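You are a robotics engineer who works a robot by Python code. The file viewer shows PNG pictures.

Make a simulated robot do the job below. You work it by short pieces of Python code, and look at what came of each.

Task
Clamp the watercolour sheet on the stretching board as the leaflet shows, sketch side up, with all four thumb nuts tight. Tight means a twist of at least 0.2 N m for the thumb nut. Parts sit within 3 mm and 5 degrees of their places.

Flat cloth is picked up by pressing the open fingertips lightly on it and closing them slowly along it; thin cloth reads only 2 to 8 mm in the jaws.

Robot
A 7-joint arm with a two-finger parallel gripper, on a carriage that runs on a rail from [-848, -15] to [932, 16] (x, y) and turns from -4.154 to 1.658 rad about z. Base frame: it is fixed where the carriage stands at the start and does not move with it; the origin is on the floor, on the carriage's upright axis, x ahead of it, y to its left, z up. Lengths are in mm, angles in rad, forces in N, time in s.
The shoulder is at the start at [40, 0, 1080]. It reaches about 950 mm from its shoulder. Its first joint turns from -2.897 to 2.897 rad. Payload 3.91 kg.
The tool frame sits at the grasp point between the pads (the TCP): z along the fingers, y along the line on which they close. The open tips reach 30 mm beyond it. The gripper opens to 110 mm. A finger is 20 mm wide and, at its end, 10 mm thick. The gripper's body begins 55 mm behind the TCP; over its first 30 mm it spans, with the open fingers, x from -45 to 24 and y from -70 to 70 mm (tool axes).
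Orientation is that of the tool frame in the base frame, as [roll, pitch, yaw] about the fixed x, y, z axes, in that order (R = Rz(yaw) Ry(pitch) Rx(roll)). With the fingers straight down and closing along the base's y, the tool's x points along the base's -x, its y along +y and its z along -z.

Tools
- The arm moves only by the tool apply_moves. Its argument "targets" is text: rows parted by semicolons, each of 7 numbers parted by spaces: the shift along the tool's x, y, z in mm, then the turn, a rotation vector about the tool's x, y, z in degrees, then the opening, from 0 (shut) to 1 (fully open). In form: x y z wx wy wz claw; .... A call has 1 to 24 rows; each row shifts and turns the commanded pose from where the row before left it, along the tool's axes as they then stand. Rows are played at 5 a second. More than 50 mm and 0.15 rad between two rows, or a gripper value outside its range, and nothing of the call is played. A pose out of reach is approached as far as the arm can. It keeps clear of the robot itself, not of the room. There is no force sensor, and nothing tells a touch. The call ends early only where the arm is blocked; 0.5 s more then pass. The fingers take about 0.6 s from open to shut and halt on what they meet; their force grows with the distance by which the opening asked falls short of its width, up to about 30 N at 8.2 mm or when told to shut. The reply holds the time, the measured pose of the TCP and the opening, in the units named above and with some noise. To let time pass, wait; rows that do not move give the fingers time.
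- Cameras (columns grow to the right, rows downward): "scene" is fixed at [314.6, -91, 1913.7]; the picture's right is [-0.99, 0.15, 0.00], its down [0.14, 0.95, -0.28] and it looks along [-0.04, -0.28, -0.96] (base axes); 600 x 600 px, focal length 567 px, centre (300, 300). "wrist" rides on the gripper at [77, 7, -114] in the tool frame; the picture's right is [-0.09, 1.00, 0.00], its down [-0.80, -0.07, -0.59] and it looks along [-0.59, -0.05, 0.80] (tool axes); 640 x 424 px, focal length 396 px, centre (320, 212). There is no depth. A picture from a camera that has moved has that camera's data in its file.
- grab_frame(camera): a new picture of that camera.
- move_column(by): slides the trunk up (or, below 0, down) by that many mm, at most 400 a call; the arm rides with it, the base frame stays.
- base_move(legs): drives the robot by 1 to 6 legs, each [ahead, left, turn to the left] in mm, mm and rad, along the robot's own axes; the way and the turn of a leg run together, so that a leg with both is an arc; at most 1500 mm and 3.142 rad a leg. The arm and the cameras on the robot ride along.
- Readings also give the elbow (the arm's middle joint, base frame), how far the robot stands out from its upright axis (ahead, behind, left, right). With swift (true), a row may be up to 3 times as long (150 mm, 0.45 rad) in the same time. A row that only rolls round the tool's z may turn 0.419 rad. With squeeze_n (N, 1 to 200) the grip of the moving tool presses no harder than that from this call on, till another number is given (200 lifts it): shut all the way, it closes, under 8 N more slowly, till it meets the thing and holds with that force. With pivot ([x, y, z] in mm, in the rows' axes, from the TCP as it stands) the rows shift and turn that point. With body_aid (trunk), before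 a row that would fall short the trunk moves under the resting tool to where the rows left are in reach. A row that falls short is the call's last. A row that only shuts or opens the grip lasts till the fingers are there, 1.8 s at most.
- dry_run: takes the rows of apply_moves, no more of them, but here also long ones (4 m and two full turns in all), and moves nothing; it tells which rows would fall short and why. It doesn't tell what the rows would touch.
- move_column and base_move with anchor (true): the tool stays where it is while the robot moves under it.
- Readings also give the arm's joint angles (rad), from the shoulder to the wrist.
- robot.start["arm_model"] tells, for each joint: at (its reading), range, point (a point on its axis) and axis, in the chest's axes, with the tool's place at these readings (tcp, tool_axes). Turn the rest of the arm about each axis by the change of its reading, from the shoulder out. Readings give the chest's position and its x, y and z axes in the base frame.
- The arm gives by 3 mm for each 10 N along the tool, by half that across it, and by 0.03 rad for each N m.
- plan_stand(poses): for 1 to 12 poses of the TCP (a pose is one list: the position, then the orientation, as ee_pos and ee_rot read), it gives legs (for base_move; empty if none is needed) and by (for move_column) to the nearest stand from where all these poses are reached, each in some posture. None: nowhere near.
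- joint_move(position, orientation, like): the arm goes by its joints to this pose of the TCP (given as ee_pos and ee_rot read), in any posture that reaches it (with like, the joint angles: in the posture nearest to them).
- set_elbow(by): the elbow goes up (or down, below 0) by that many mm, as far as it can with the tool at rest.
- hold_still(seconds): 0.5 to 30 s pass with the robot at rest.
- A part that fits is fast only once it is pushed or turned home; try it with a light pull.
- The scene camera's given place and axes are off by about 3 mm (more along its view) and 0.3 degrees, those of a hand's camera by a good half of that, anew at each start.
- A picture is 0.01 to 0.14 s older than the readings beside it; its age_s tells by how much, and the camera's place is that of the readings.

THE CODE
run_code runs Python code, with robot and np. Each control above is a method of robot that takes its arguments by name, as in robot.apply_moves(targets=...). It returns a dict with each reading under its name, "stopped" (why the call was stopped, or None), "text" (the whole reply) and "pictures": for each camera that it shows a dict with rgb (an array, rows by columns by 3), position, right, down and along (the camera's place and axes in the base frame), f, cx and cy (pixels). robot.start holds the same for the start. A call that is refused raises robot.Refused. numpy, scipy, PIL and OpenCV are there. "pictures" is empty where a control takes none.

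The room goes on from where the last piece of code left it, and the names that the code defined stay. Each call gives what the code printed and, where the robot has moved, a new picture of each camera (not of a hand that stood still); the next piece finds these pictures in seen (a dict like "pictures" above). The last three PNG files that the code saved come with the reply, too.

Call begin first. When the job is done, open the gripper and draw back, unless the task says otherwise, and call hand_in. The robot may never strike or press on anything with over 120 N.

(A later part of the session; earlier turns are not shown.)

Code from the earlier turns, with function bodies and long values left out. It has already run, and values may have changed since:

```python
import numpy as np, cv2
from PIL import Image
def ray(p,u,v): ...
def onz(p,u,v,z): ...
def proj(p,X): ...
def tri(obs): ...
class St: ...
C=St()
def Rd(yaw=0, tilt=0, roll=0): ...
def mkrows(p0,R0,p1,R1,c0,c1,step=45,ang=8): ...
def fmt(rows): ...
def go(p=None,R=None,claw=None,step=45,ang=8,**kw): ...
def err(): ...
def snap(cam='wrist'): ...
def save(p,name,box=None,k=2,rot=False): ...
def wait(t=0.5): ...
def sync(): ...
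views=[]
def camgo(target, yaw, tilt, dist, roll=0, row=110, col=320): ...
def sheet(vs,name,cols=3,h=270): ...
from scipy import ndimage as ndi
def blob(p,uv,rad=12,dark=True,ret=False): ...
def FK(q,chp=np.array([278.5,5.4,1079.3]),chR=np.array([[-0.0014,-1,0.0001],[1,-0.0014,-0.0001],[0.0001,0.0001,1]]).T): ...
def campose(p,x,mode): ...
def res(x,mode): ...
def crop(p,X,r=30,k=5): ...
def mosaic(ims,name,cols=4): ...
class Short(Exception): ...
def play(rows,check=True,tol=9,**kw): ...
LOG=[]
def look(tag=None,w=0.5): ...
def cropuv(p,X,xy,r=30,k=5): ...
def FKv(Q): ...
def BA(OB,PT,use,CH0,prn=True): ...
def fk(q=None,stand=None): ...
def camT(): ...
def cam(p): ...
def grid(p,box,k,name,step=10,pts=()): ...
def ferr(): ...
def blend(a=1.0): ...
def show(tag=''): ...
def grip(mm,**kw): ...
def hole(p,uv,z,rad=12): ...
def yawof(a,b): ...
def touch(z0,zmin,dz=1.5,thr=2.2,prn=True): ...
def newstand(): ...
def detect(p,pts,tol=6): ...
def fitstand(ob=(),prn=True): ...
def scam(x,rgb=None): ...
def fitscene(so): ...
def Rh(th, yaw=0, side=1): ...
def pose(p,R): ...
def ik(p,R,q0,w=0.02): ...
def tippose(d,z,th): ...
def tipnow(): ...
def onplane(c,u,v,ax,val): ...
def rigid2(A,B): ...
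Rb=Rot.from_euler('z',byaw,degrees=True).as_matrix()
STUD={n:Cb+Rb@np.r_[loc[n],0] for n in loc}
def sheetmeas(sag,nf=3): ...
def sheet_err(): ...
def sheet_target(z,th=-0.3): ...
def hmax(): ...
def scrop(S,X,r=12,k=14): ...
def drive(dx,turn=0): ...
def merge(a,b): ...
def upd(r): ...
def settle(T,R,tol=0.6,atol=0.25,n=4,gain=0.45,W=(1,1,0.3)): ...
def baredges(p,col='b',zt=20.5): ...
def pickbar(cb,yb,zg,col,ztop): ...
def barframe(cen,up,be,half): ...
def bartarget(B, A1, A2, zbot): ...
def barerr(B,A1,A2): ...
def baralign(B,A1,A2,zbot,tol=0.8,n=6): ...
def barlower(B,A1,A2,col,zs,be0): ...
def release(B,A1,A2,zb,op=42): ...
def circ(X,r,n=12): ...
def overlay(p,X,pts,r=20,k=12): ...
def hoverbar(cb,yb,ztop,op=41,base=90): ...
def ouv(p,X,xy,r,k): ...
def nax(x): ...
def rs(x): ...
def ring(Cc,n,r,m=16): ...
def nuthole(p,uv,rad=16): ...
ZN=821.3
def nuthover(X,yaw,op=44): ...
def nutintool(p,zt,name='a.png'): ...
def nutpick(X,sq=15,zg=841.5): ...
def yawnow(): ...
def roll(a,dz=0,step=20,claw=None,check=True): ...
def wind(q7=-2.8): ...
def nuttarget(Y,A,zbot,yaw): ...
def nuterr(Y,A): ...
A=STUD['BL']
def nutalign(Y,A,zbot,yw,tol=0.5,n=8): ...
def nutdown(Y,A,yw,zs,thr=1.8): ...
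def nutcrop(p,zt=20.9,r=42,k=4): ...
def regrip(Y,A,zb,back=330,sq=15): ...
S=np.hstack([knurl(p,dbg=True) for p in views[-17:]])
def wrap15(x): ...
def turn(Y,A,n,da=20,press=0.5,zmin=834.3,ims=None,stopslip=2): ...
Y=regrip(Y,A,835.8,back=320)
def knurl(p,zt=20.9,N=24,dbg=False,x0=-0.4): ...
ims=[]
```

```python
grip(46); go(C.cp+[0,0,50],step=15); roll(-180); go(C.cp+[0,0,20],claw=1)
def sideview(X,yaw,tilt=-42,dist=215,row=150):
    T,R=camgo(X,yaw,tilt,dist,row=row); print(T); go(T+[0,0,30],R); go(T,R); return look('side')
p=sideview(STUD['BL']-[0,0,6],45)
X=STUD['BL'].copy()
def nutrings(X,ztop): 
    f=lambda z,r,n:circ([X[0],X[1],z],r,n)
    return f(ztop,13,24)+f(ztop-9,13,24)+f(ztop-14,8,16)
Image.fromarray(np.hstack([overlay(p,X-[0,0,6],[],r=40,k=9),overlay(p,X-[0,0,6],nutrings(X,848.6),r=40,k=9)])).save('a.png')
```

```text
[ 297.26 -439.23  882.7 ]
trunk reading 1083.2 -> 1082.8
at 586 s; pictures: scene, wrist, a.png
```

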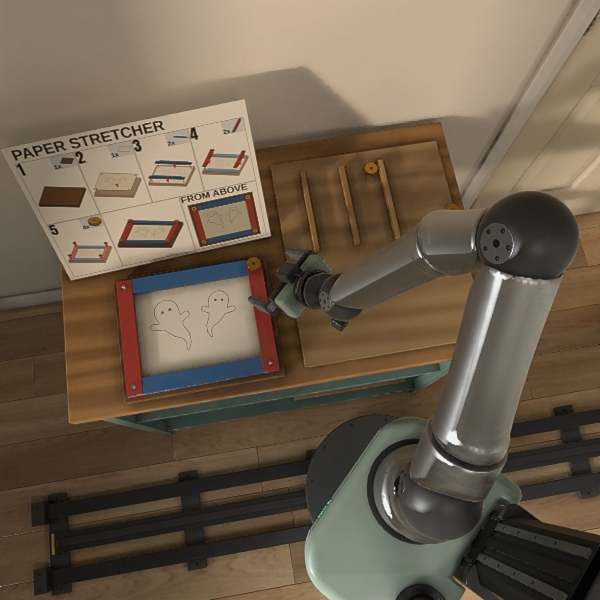

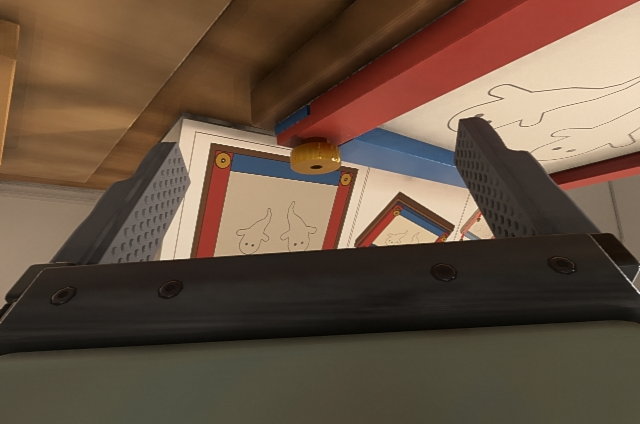

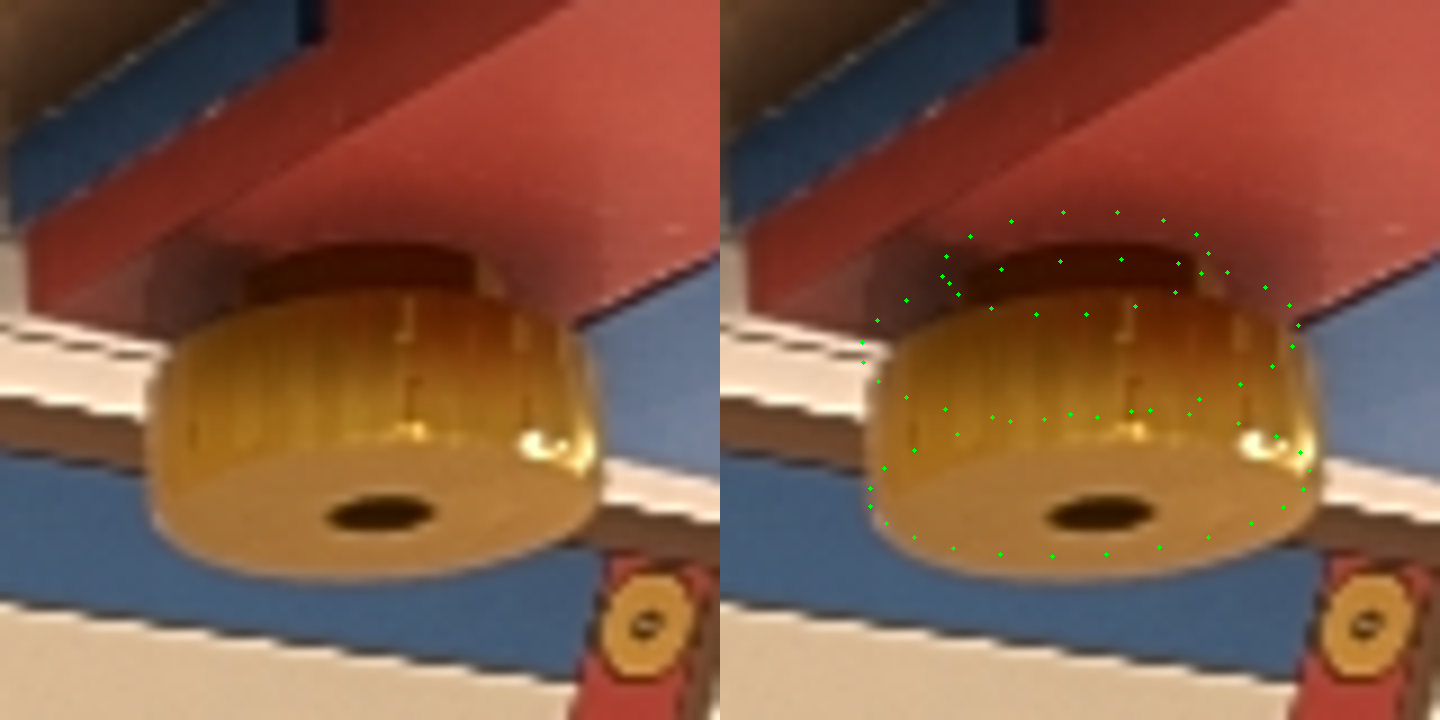

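```python
L=[l for l in LOG if l['stand']==C.stand]
dz=np.array([l['p']-fk(l['q'])[0] for l in L]); print(len(L)); print([np.round(dz[i:i+15].mean(0),1).tolist() for i in range(0,len(L),15)])
Xc=lambda a,b,z: np.r_[(STUD['BL']+Rb@[a,b,0])[:2],z]
pts=[Xc(-15,b+0.7,z) for b in(-15,-5,5,15,25) for z in(836.2,830.2)]+[Xc(15,b,836.2) for b in(-15,-5,5,15,25)]
Image.fromarray(overlay(p,X-[0,0,6],pts+nutrings(X,850.3),r=50,k=9)).save('a.png')
```

```text
83
[[0.4, -0.0, 0.1], [-0.1, 0.8, -0.1], [0.2, 0.1, -0.2], [-0.2, 0.3, 0.0], [0.1, 0.0, -0.4], [-0.3, 0.1, 0.0]]
at 586 s; pictures: a.png
```

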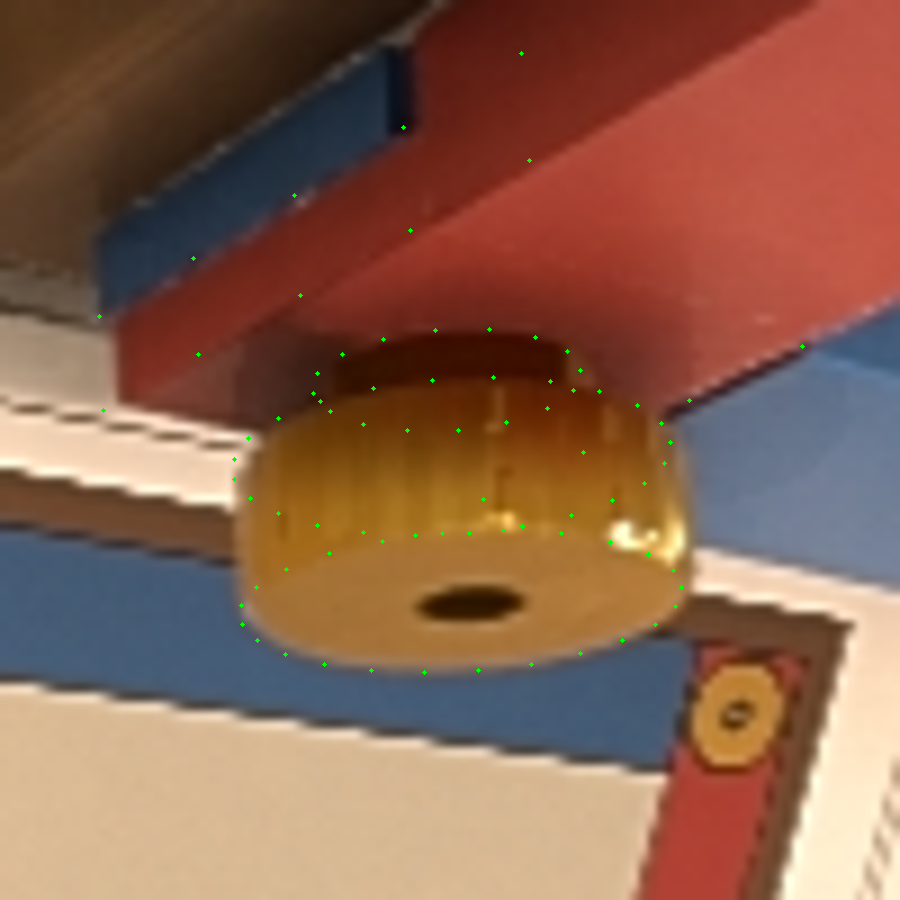

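```python
def nutgrab(A,zb,yaw,sq=15,zt=20.9):
    Y0=np.array([0,0,zt]); T,R=nuttarget(Y0,A,zb,yaw); go(T+[0,0,35],R,claw=46/110); blend(0.6); go(T+[0,0,8],R,step=12); blend(0.4); go(T,R)
    for i in range(4):
        if np.linalg.norm(nuterr(Y0,A)[:2])<0.7: break
        blend(0.35); go(T,R)
    grip(0,squeeze_n=sq); wait(); print('grab',nuterr(Y0,A),'gap',C.gap,'q7',C.q[6],nutintool(look('n',w=0),zt,None)); return Y0
go(C.cp+[0,0,50]); go([A[0],A[1],930],Rd(45)); go(None,Rd(150))
Y=nutgrab(A,836.3,185)
ims=[]; turn(Y,A,17,da=20,ims=ims,press=0.3,zmin=835.2); save(np.hstack(ims),'a.png',k=3)
```

```text
grab [  0.18  -0.4  836.12] gap 25.9 q7 -2.295 [-0.05  0.02 20.9 ]
20 zcmd 835.8 [ -0.09  -1.3  836.44] lag -0.09 gap 25.9 q7 -2.011 phase 2.2 d 0.1 amp 0.13
40 zcmd 835.8 [  0.25  -0.65 835.76] lag 0.02 gap 25.9 q7 -1.735 phase 2.2 d -0.0 amp 0.13
60 zcmd 835.5 [  0.38  -1.24 836.51] lag -0.04 gap 26.0 q7 -1.454 phase 2.3 d 0.1 amp 0.14
80 zcmd 835.5 [  1.01  -0.79 836.2 ] lag 0.17 gap 26.0 q7 -1.183 phase 2.1 d -0.2 amp 0.13
100 zcmd 835.5 [  0.01  -0.45 835.56] lag 0.32 gap 26.5 q7 -0.913 phase -2.0 d -4.1 amp 0.15
120 zcmd 835.3 [  0.13  -0.77 835.72] lag -0.04 gap 25.6 q7 -0.634 phase -6.4 d -4.3 amp 0.11
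slipping
at 603 s; pictures: scene, wrist, a.png
```

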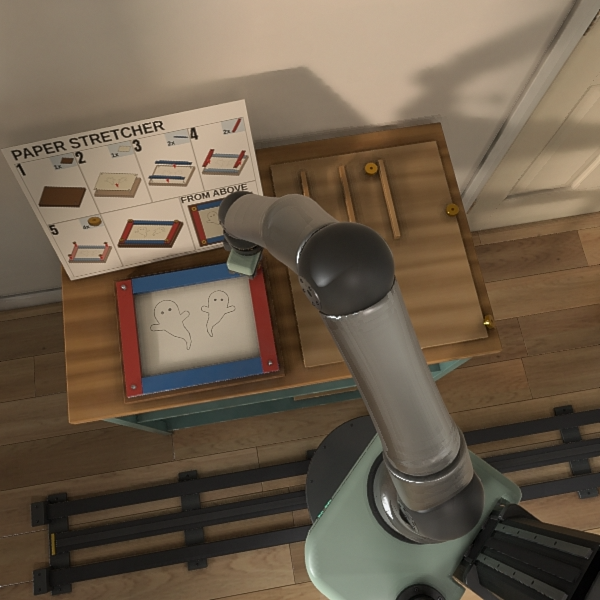

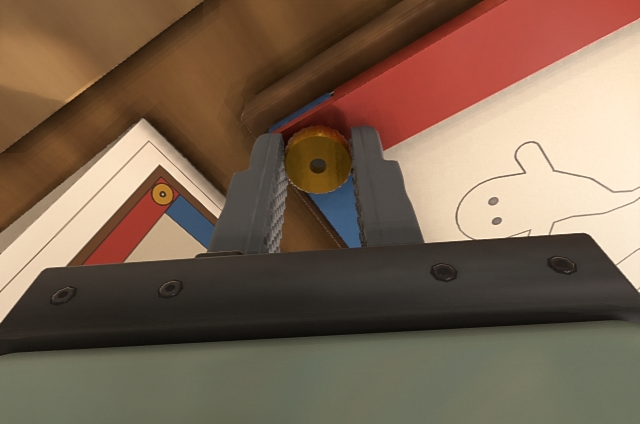

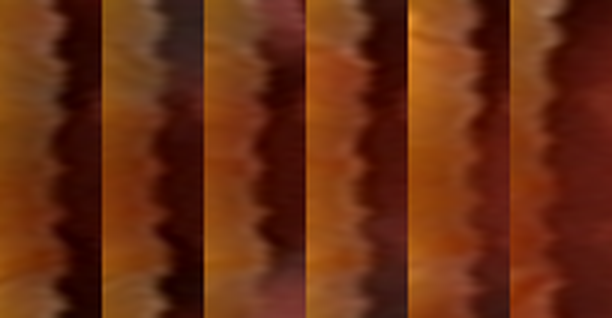

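```python
def tighten(A,zt=20.9,zb=836.2,n=8,da=4,sq=200,pre=24):
    Y0=np.array([0,0,zt]); grip(40); 
    T,R=nuttarget(Y0,A,zb,yawnow()+pre); go(T,R); free=[]
    for i in range(pre//da):
        T,R=nuttarget(Y0,A,zb,yawnow()-da); go(T,R); free.append(ferr()[1][2])
    for i in range(3):
        if np.linalg.norm(nuterr(Y0,A)[:2])<0.7: break
        e=ferr()[0]; C.cp=C.cp+0.35*e; go(T,R)
    grip(0,squeeze_n=sq); wait(); p=look('n',w=0); Yc=nutintool(p,zt,None); ph,_=knurl(p,zt); lags=[]; ims=[nutcrop(p)]
    print('free lag',np.round(free,2),'gap',C.gap,Yc)
    for i in range(n):
        T,R=nuttarget(Y0,A,zb,yawnow()-da); go(T,R); w=ferr()[1][2]; lags.append(w); p=look('n',w=0); ph2,am=knurl(p,zt); d=wrap15(ph2-ph); ph=ph2; ims.append(nutcrop(p))
        print((i+1)*da,'lag %.2f'%(w-np.mean(free)),'slip %.1f amp %.2f'%(-d,am),'gap',C.gap,nuterr(Y0,A))
    print('torque from lag, last half: %.2f N m'%(np.radians(np.mean(lags[n//2:])-np.mean(free))/0.03)); mosaic(ims,'a.png',cols=5)
tighten(A)
```

```text
free lag [-0.02  0.01 -0.02 -0.18  0.11 -0.07] gap 25.1 [-1.67 -0.34 20.9 ]
4 lag 0.60 slip -0.3 amp 0.10 gap 25.1 [  0.37  -0.45 835.54]
8 lag 0.41 slip 0.3 amp 0.09 gap 25.1 [  0.12  -0.31 835.92]
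12 lag 0.33 slip 0.3 amp 0.09 gap 25.1 [  0.1    0.12 835.88]
16 lag 0.55 slip 0.4 amp 0.11 gap 25.1 [  0.    -0.18 835.88]
20 lag 0.56 slip 0.0 amp 0.13 gap 25.1 [  0.35  -0.04 835.71]
24 lag 0.73 slip -0.4 amp 0.11 gap 25.1 [  0.52  -0.64 835.85]
28 lag 0.44 slip -3.9 amp 0.03 gap 25.1 [  0.98  -0.3  835.69]
32 lag 0.31 slip 3.0 amp 0.10 gap 25.1 [  0.45  -0.84 836.56]
torque from lag, last half: 0.30 N m
at 615 s; pictures: scene, wrist, a.png
```

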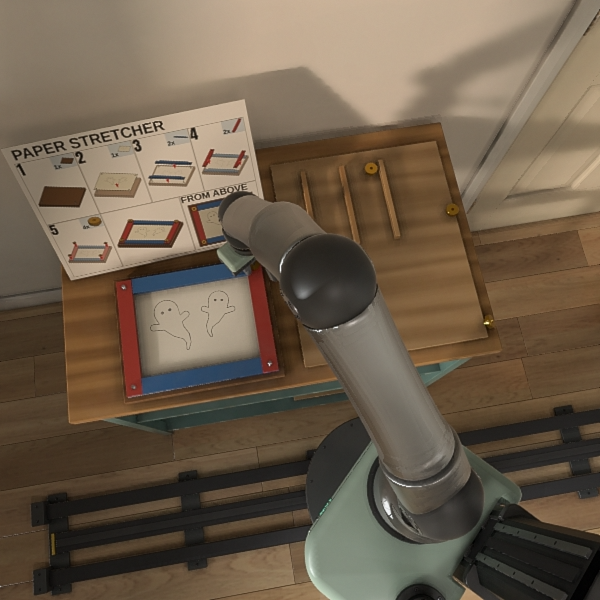

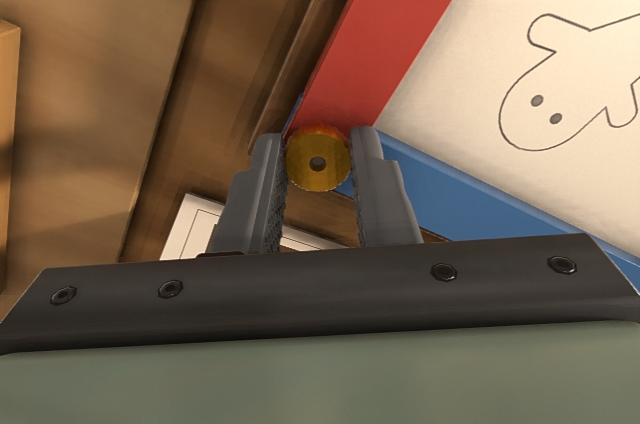

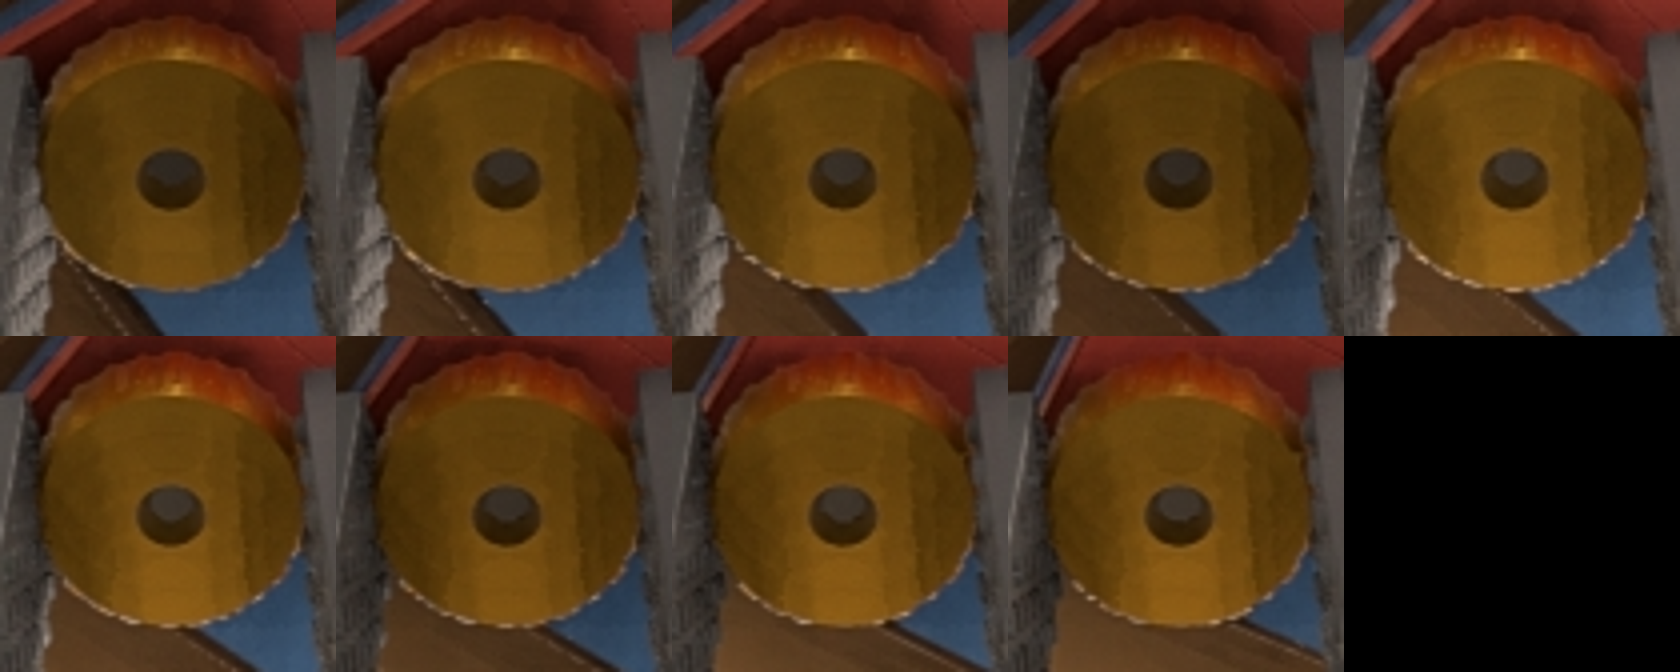

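```python
def more(A,n,da=5,zt=20.9,zb=836.2,base=0.0,stop=3):
    Y0=np.array([0,0,zt]); p=look('n',w=0); ph,_=knurl(p,zt); ims=[nutcrop(p)]; ns=0
    for i in range(n):
        if C.q[6]+np.radians(da)>2.85: print('wrist end'); break
        T,R=nuttarget(Y0,A,zb,yawnow()-da); go(T,R); w=ferr()[1][2]; p=look('n',w=0); ph2,am=knurl(p,zt); d=wrap15(ph2-ph); ph=ph2; ims.append(nutcrop(p))
        print((i+1)*da,'lag %.2f'%(w-base),'slip %.1f amp %.2f'%(-d,am),'gap',C.gap,nuterr(Y0,A),C.q[6])
        ns=ns+1 if -d>0.55*da else 0
        if ns>=stop: print('slipping'); break
    mosaic(ims[-15:],'a.png',cols=5)
more(A,14,base=-0.03)
```

```text
5 lag 0.59 slip 0.1 amp 0.06 gap 25.1 [  0.09  -0.42 835.96] -0.141
10 lag 0.53 slip 6.8 amp 0.03 gap 25.1 [  1.05   0.42 835.5 ] -0.072
15 lag 0.67 slip 3.8 amp 0.04 gap 25.1 [  0.63  -0.29 836.18] -0.007
20 lag 0.66 slip 5.2 amp 0.03 gap 25.1 [  0.52  -0.18 835.96] 0.061
slipping
at 617 s; pictures: scene, wrist, a.png
```

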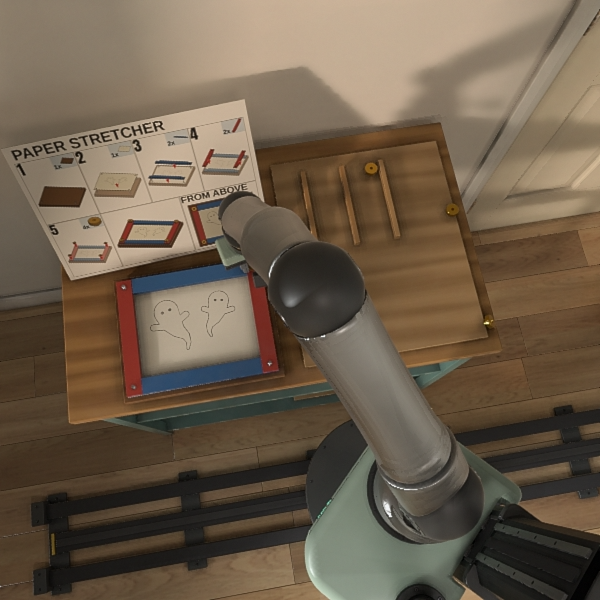

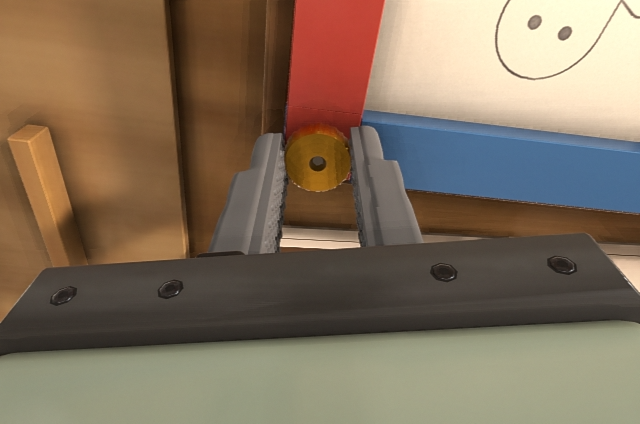

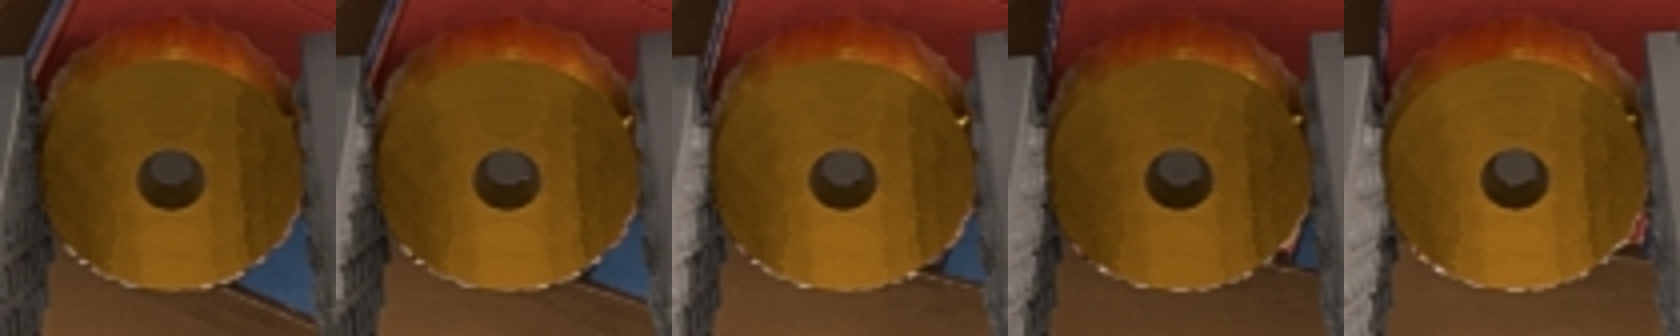

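```python
def knurl2(p,zt=20.9,N=24,x0=0.0):
    c=camT(); a=p['rgb'].astype(float); out=[]; SS=[]
    for t0,dz in((0,9.0),(180,0.5)):
        th=np.radians(np.arange(-52.5,52.6,1.0)+t0); rr=np.arange(11.4,14.8,0.1)
        P=np.stack([x0+rr[None]*np.cos(th)[:,None],-0.05+rr[None]*np.sin(th)[:,None],np.full((len(th),len(rr)),zt+dz)],-1)
        d=P-c['position']; w=d@c['along']; u=320+396.3*(d@c['right'])/w-0.5; v=212+396.3*(d@c['down'])/w-0.5
        S=np.stack([ndi.map_coordinates(a[...,k],[v,u],order=3) for k in range(3)],-1); SS.append(S)
        g=np.linalg.norm(np.diff(ndi.gaussian_filter1d(S,1.5,axis=1),axis=1),axis=2)**3; re=(g*(rr[1:]-0.05)).sum(1)/g.sum(1)
        re=re-ndi.uniform_filter1d(re,15,mode='nearest'); z=(re*np.exp(-1j*N*th)*np.hanning(len(th))).sum()/np.hanning(len(th)).sum()*2
        out+=[-np.degrees(np.angle(z))/N,abs(z)]
    return out,np.vstack(SS)
ims=[]
for p in views[-14:]:
    o,S=knurl2(p); print(np.round(o,2)); ims.append(np.clip(S*1.6,0,255).astype(np.uint8))
save(np.hstack(ims),'a.png',k=3.3)
```

```text
[-6.    0.11 -7.49  0.09]
[-6.26  0.08  6.35  0.05]
[-6.48  0.09 -6.55  0.08]
[-6.77  0.1   6.94  0.07]
[-6.61  0.1   7.13  0.07]
[-6.9   0.12 -7.04  0.11]
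[-7.    0.07  7.47  0.1 ]
[0.17 0.03 5.35 0.07]
[-3.98  0.08  6.07  0.09]
[-5.9   0.07  6.2   0.08]
[-3.62  0.13  6.92  0.08]
[-1.77  0.08  6.56  0.07]
[-2.8   0.13  7.04  0.11]
[-2.77  0.09  6.11  0.09]
at 617 s; pictures: a.png
```

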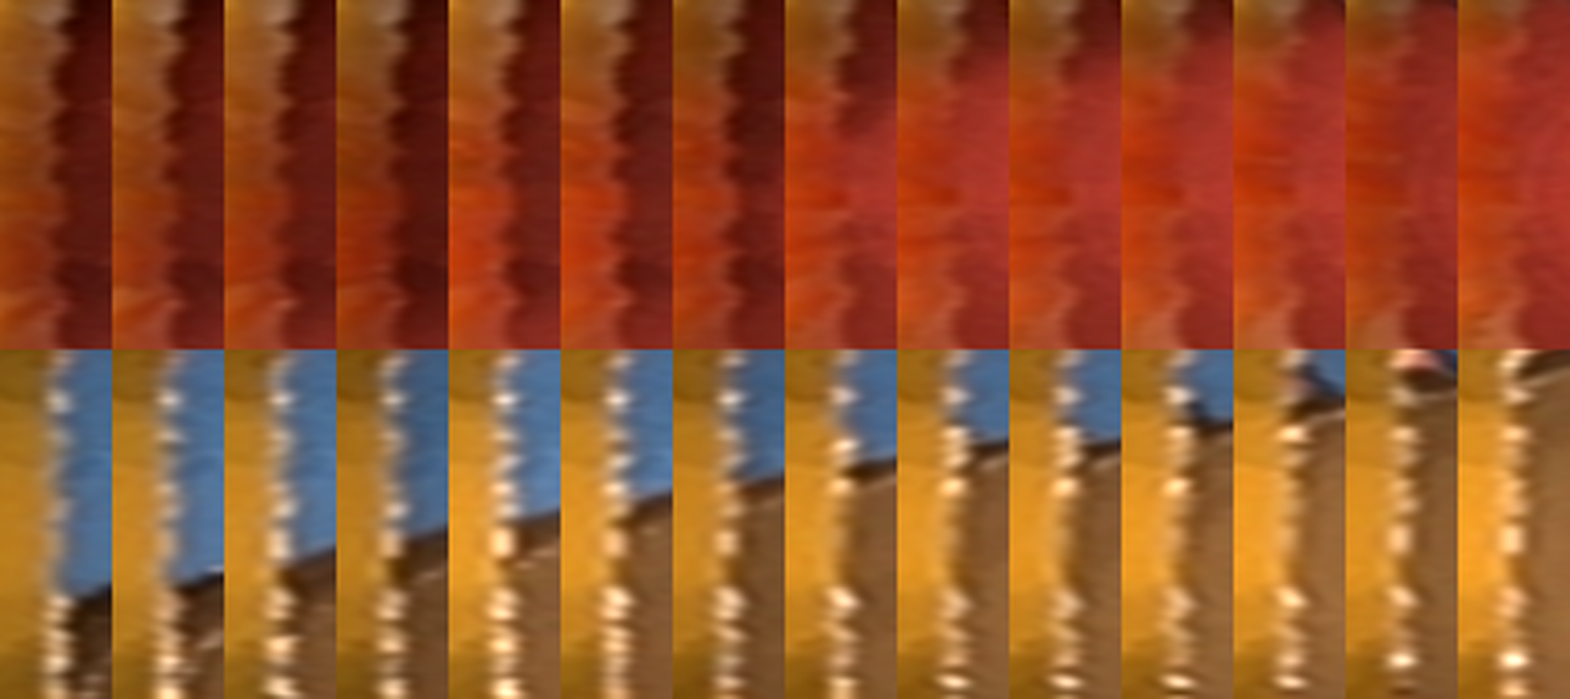

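```python
def more(A,n,da=6,zt=20.9,zb=836.2,base=0.0,lagstop=0.85):
    Y0=np.array([0,0,zt]); p=look('n',w=0); o,S=knurl2(p,zt); ims=[np.clip(S*1.6,0,255).astype(np.uint8)]; g0=C.gap; L=[]
    for i in range(n):
        if C.q[6]+np.radians(da)>2.85: print('wrist end'); break
        T,R=nuttarget(Y0,A,zb,yawnow()-da); go(T,R); w=ferr()[1][2]-base; L.append(w); p=look('n',w=0); o,S=knurl2(p,zt); ims.append(np.clip(S*1.6,0,255).astype(np.uint8))
        print((i+1)*da,'lag %.2f'%w,np.round(o,2),'gap',C.gap,nuterr(Y0,A),C.q[6])
        if len(L)>=2 and np.mean(L[-2:])>lagstop: print('enough'); break
        if abs(C.gap-g0)>0.25: print('gap changed'); break
    save(np.hstack(ims[-14:]),'a.png',k=3)
more(A,9,base=-0.03)
```

```text
6 lag 0.40 [-4.98  0.13  5.05  0.12] gap 25.1 [  0.11  -0.37 835.58] 0.145
12 lag 0.66 [-2.83  0.09  5.73  0.06] gap 25.1 [ -0.04  -0.16 836.19] 0.225
18 lag 0.67 [1.29 0.06 5.67 0.04] gap 25.2 [  0.56   0.11 836.26] 0.309
24 lag 0.62 [0.51 0.04 2.23 0.09] gap 25.2 [  0.13   0.14 835.75] 0.391
30 lag 0.85 [5.21 0.06 2.11 0.08] gap 25.2 [  0.93   0.92 835.44] 0.471
36 lag 0.49 [3.42 0.07 0.96 0.08] gap 25.2 [ -0.14   0.52 835.57] 0.557
42 lag 0.51 [2.88 0.06 1.64 0.07] gap 25.2 [  0.77  -0.01 835.74] 0.641
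48 lag 0.68 [4.7  0.04 1.77 0.08] gap 25.2 [  0.19   0.1  835.95] 0.721
54 lag 0.63 [0.84 0.06 0.5  0.1 ] gap 25.6 [  0.64  -0.45 836.16] 0.805
gap changed
at 622 s; pictures: scene, wrist, a.png
```

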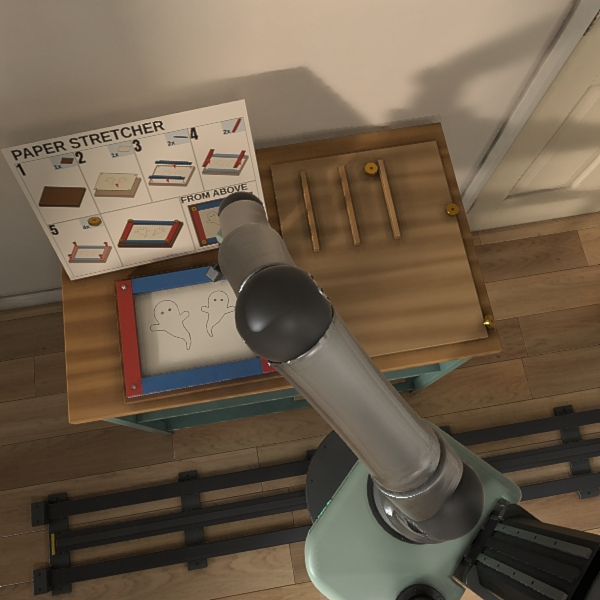

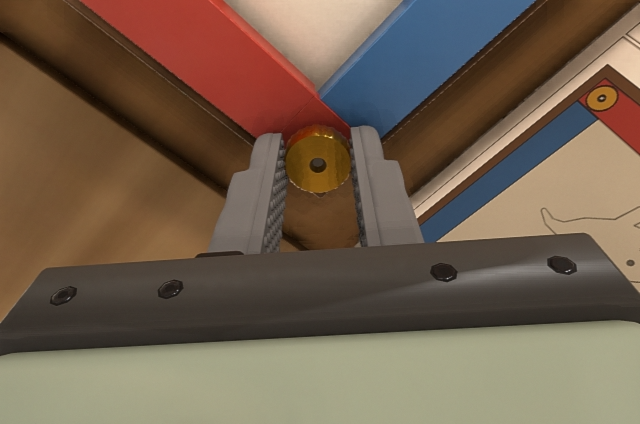

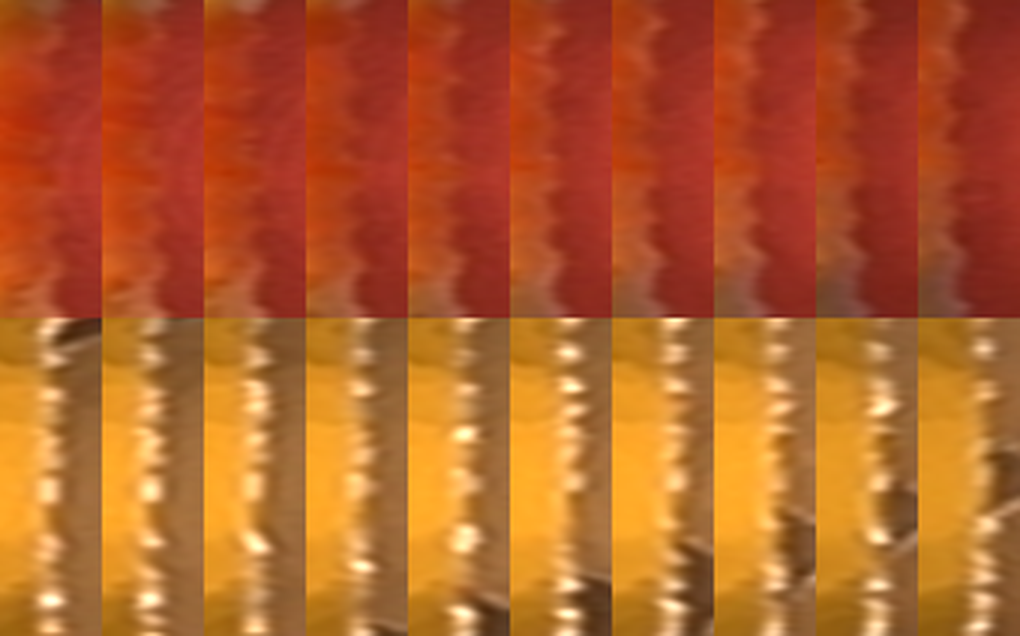

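```python
def leave():
    grip(46); go(C.cp+[0,0,30],step=10); go(C.cp+[0,0,50])
    print('yaw',yawnow(),C.q)
leave()
go([200,-500,950],Rd(10))
X2=nuthover(np.array([-84,-558,ZN]),10)
```

```text
yaw -40.999999999998835 [-0.02  0.6  -0.46  1.82  0.35  0.81  0.88]
nut at [ -83.66 -557.42  821.3 ] expected [ -84.  -558.   821.3]
at 629 s; pictures: scene, wrist, a.png
```

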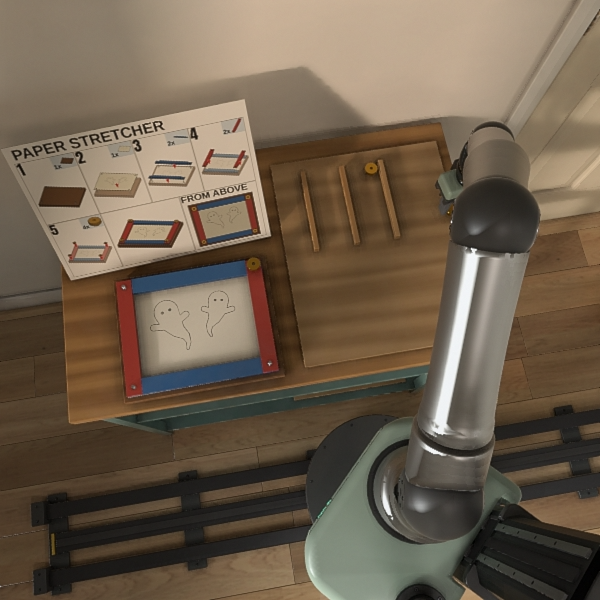

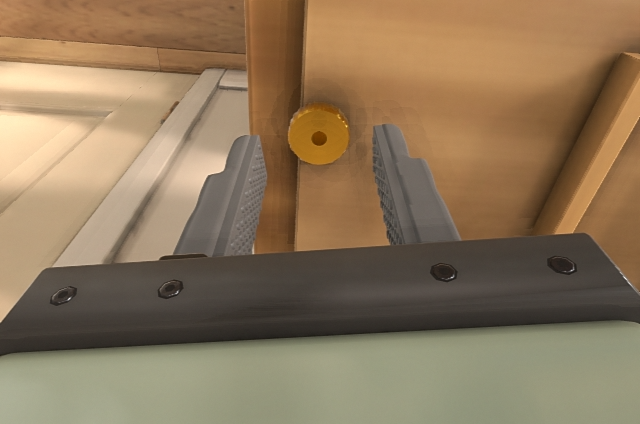

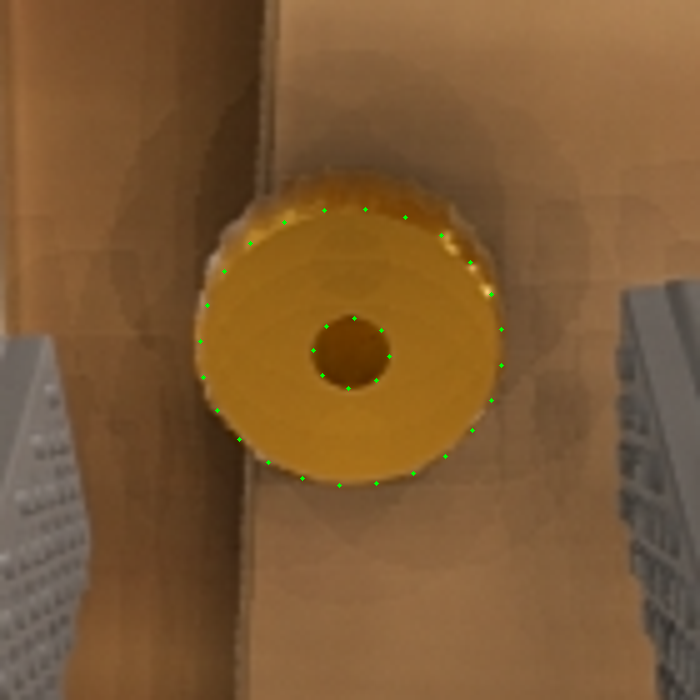

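```python
Yn,upn=nutpick(X2)
A=STUD['FR']
def nutover(Y,A,yaw0=70):
    go([C.cp[0],C.cp[1]+10,935]); go([A[0],A[1],935],Rd(yaw0)); wind(-2.9); show(); yw=yawnow(); print(yw,[l for l in C.r['text'].split('\n') if 'allow' in l])
    blend(0.6); T,R=nuttarget(Y,A,877,yw); go(T,R,step=15); p=look('stud'); print(nuterr(Y,A),nutintool(p,Y[2],None))
    Image.fromarray(overlay(p,A,circ(A,2,8),r=40,k=9)).save('b.png'); return yw
yw=nutover(Yn,A)
```

```text
down t 632.1 fk [ -83.51 -557.98  842.15] cmd [ -83.66 -557.42  841.5 ] err [ 0.15 -0.56  0.65] [-0.19  0.15  0.01] gap 43.8 q [ 1.    0.87 -0.22  1.6   0.26  0.69 -0.74]
gap 26.1
gap 26.0 zt 19.72646259987232 tilt [0.06 0.14]
on tray [-1.71 -0.03 19.73]
held [-0.49  0.06 19.73] 26.0
 t 642.1 fk [ 595.62 -281.45  934.66] cmd [ 597.42 -281.68  935.  ] err [-1.8   0.23 -0.34] [ 0.08 -0.4   0.03] gap 26.0 q [ 0.22  0.76  0.72  1.73 -0.62  0.89 -2.48]
-129.34263424531758 ["joints allow a turn about the tool's z of: [6.283, -0.873]"]
[ -1.04   1.61 875.6 ] [-0.46  0.1  19.73]
at 643 s; pictures: scene, wrist, a.png, b.png
```

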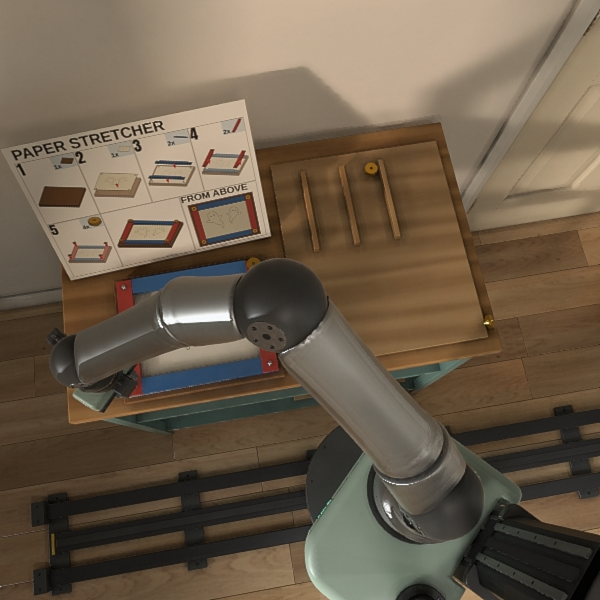

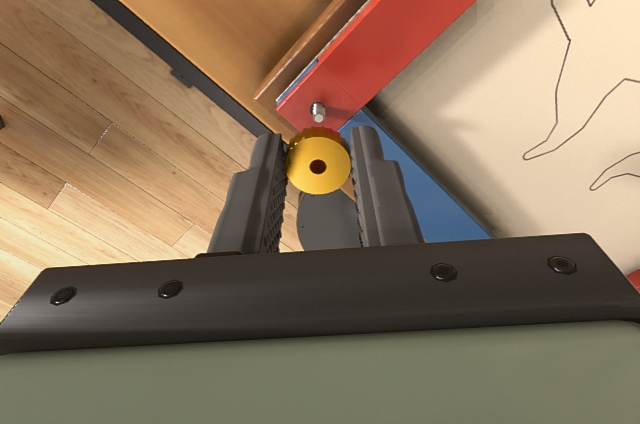

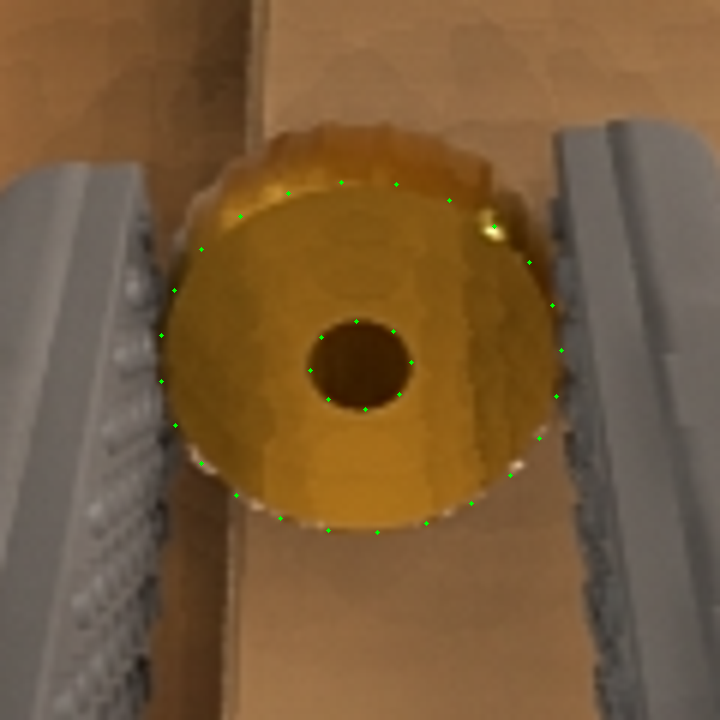

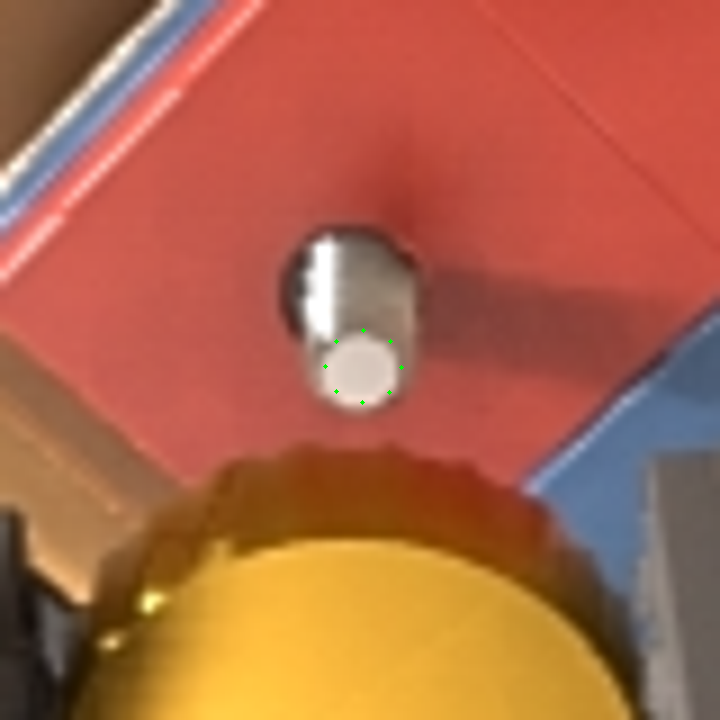

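```python
def nutinsert(Y,A,yw):
    blend(0.5); T,R=nuttarget(Y,A,854,yw); go(T,R,step=10); blend(0.3); T,R=nuttarget(Y,A,849,yw); go(T,R); nutalign(Y,A,849,yw)
    e=nutdown(Y,A,yw,[847.3,845.8,844.3,842.8,841.3,840,838.8,837.6,836.4],thr=1.6)
    print(nutintool(look('n'),Y[2])); return e
e=nutinsert(Yn,A,yw)
```

```text
[ -0.21  -0.69 849.81] [-0.33  0.23 -0.06]
[  0.27  -0.68 849.81] [-0.33  0.11 -0.06]
[ -0.15   0.02 849.39] [ 0.06 -0.26 -0.11]
847.3 [ -0.02   0.78 848.07] ez 0.8
845.8 [  0.89   0.18 847.18] ez 1.4
844.3 [ -0.31   0.14 844.77] ez 0.5
842.8 [  0.2   -0.4  842.94] ez 0.1
841.3 [  0.43  -0.42 842.1 ] ez 0.8
840 [  0.32  -0.76 840.96] ez 1.0
838.8 [  0.04  -0.36 840.  ] ez 1.2
837.6 [  0.04  -0.36 840.  ] ez 2.4
[-0.19  0.13 19.73]
at 651 s; pictures: scene, wrist, a.png
```

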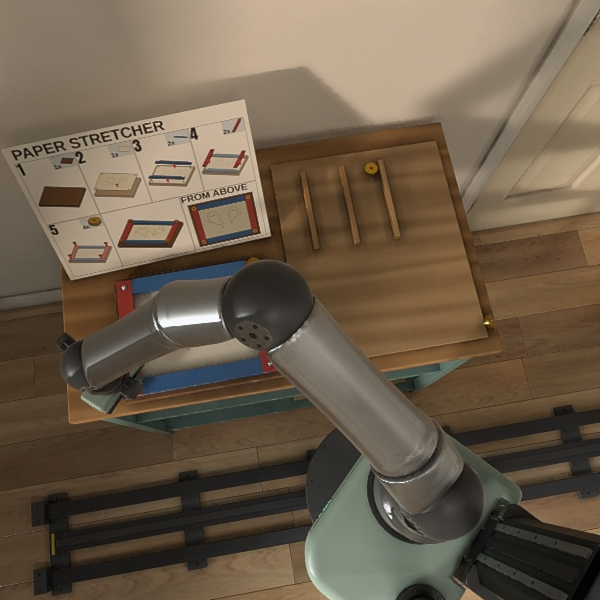

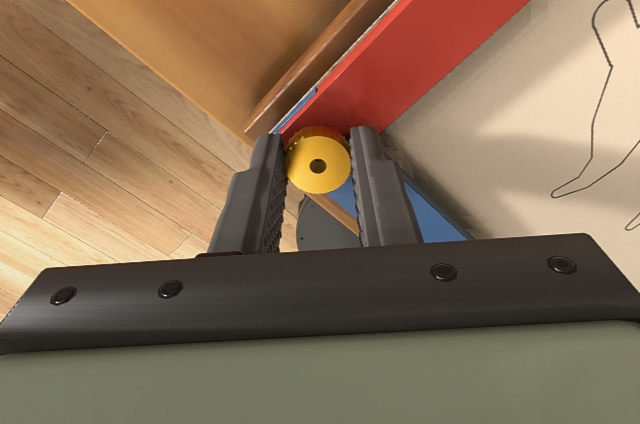

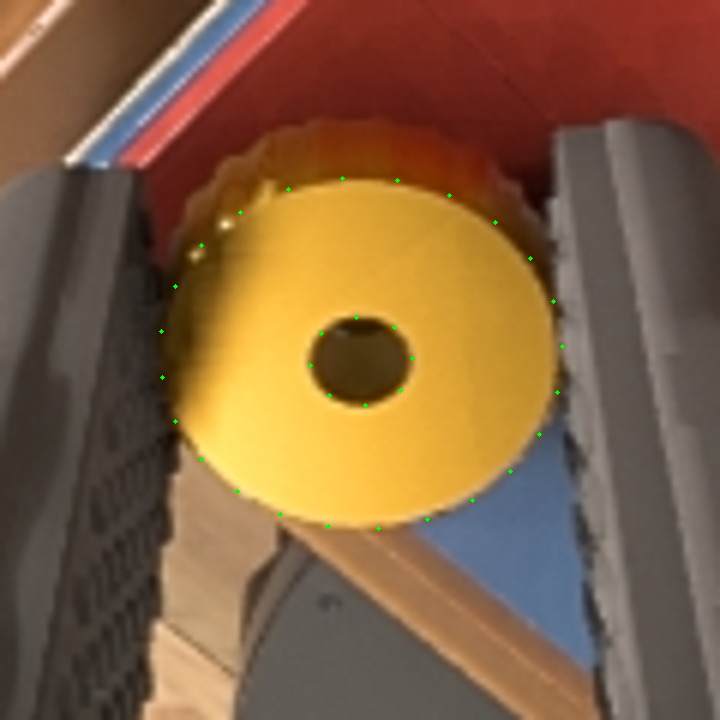

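```python
def stroke(Y,A,z0,press=0.8,da=40,n=9,zmin=835.6):
    g0=C.gap; tot=0; L=[];Z=[];G=[]
    for i in range(n):
        if C.q[6]+np.radians(da)*0.9>2.85: break
        tot+=da; zb=max(zmin,z0-tot/360-press); T,R=nuttarget(Y,A,zb,yawnow()-da); go(T,R,ang=8)
        e=nuterr(Y,A); L.append(ferr()[1][2]); Z.append(e[2]); G.append(C.gap)
        if abs(C.gap-g0)>0.45 or np.linalg.norm(e[:2])>2.2: print('stop: gap or side error',C.gap,e); break
    print('turned',tot,'z',np.round(Z,1),'lag',np.round(L,2),'gap',G,'q7',C.q[6]); return tot
def regrip(Y,A,zb,back=330,sq=15):
    grip(46); go(C.cp+[0,0,4])
    roll(-back,step=20); blend(0.5); Y0=np.array([0,0,20.9]); T,R=nuttarget(Y0,A,zb,yawnow()); go(T,R); 
    for i in range(4):
        e=nuterr(Y0,A)
        if np.linalg.norm(e[:2])<0.7 and abs(e[2]-zb)<0.6: break
        blend(0.35); go(T,R)
    grip(0,squeeze_n=sq); wait(); e=nuterr(Y0,A); print('regrip',e,'gap',C.gap,'q7',C.q[6],ferr()[1])
    return Y0
z=840.1; Y=Yn; total=0
for k in range(3):
    t=stroke(Y,A,z,press=1.0 if k==0 else 0.4); total+=t; z-=t/360
    if t<320: break
    Y=regrip(Y,A,z,back=t)
print(total,z)
```

```text
trunk reading 1082.9 -> 1082.3
turned 360 z [840.1 840.8 840.4 840.3 839.5 839.8 840.4 840.7 840.2] lag [ 0.12  0.13 -0.23  0.15  0.26  0.1  -0.17  0.05  0.02] gap [25.4, 25.4, 25.4, 25.4, 25.4, 25.4, 25.4, 25.4, 25.4] q7 2.709
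trunk reading 1082.4 -> 1083.6
regrip [  0.26  -0.34 839.06] gap 25.8 q7 -2.424 [-0.24  0.03 -0.09]
turned 360 z [839.2 838.9 838.7 838.3 839.  838.2 838.  838.1 838. ] lag [-0.43 -0.41 -0.34 -0.04 -0.32 -0.05 -0.13  0.11 -0.33] gap [25.8, 25.8, 25.7, 25.8, 25.8, 25.7, 25.8, 25.7, 25.7] q7 2.7
trunk reading 1083.9 -> 1082.9
regrip [  0.52  -0.62 838.97] gap 25.6 q7 -2.429 [-0.2   0.05 -0.08]
trunk reading 1082.9 -> 1083.9
turned 360 z [838.9 837.8 837.9 837.8 837.2 838.  837.2 836.8 837.7] lag [-0.21 -0.18 -0.08 -0.15  0.03 -0.33 -0.34 -0.35 -0.34] gap [25.6, 25.7, 25.6, 25.6, 25.6, 25.7, 25.7, 25.6, 25.6] q7 2.697
trunk reading 1083.9 -> 1084.3
regrip [ -0.92  -0.3  837.45] gap 25.8 q7 -2.436 [-0.18  0.   -0.36]
1080 837.1
at 712 s; pictures: scene, wrist
```

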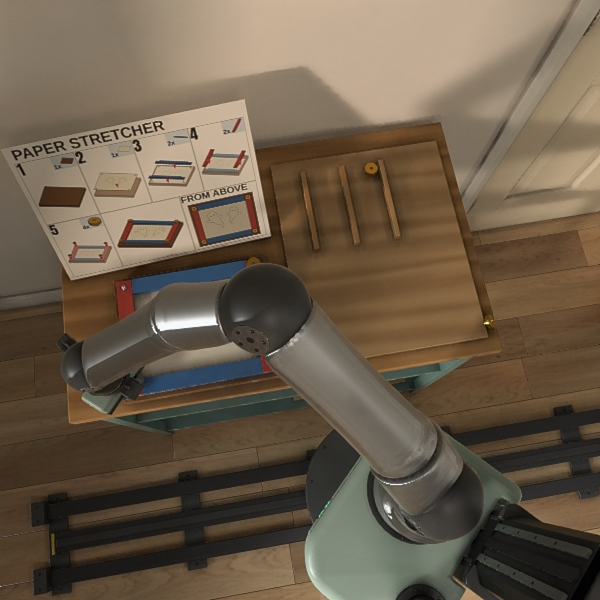

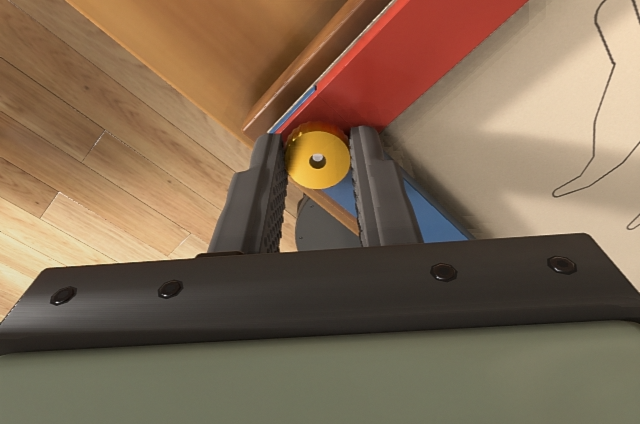

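```python
def fstroke(A,z0,da=15,n=24,zt=20.9,zmin=836.0):
    Y0=np.array([0,0,zt]); g0=C.gap; tot=0; ims=[]; out=[]; why='wrist end'
    for i in range(n):
        if C.q[6]+np.radians(da)*0.9>2.85: break
        tot+=da; zb=max(zmin,z0-tot/360-0.2); T,R=nuttarget(Y0,A,zb,yawnow()-da); go(T,R,ang=7.6)
        e=nuterr(Y0,A); p=look('n',w=0); o,S=knurl2(p,zt); ims.append(np.clip(S*1.6,0,255).astype(np.uint8))
        out.append([tot,ferr()[1][2],C.gap,*e])
        if abs(C.gap-g0)>0.35: why='gap changed'; break
        if np.linalg.norm(e[:2])>2.2: why='side error'; break
    out=np.array(out); print(why,tot,'q7',C.q[6]); print('lag',out[:,1]); print('gap',out[:,2]); print('z',out[:,5].round(1)); print('side',np.hypot(out[:,3],out[:,4]).round(1))
    save(np.hstack(ims),'a.png',k=2); return tot,why
grip(0,squeeze_n=200); wait(); print(C.gap)
t,why=fstroke(A,837.1,da=14,n=26)
```

```text
25.3
wrist end 364 q7 2.745
lag [-0.02  0.01  0.17 -0.16 -0.07  0.13  0.2  -0.24 -0.25 -0.19 -0.28 -0.09 -0.17  0.17 -0.04 -0.42 -0.06 -0.04 -0.26 -0.23 -0.14 -0.12 -0.17 -0.18  0.01  0.01]
gap [25.3 25.3 25.3 25.3 25.3 25.3 25.3 25.3 25.3 25.3 25.3 25.3 25.3 25.3 25.3 25.3 25.3 25.3 25.3 25.3 25.3 25.3 25.3 25.3 25.3 25.3]
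z [836.9 836.5 837.2 837.  837.3 837.6 837.6 837.5 836.6 837.3 837.7 837.5 837.1 836.8 837.3 836.5 836.7 837.3 837.2 837.3 836.8 837.3 837.  837.  837.5 837.5]
side [1.2 1.6 0.8 0.3 1.3 0.7 0.5 1.1 0.5 0.9 1.  0.4 0.6 0.3 0.7 0.4 0.1 0.7 0.9 0.6 0.7 0.4 0.2 0.8 0.5 1.2]
at 732 s; pictures: scene, wrist, a.png
```

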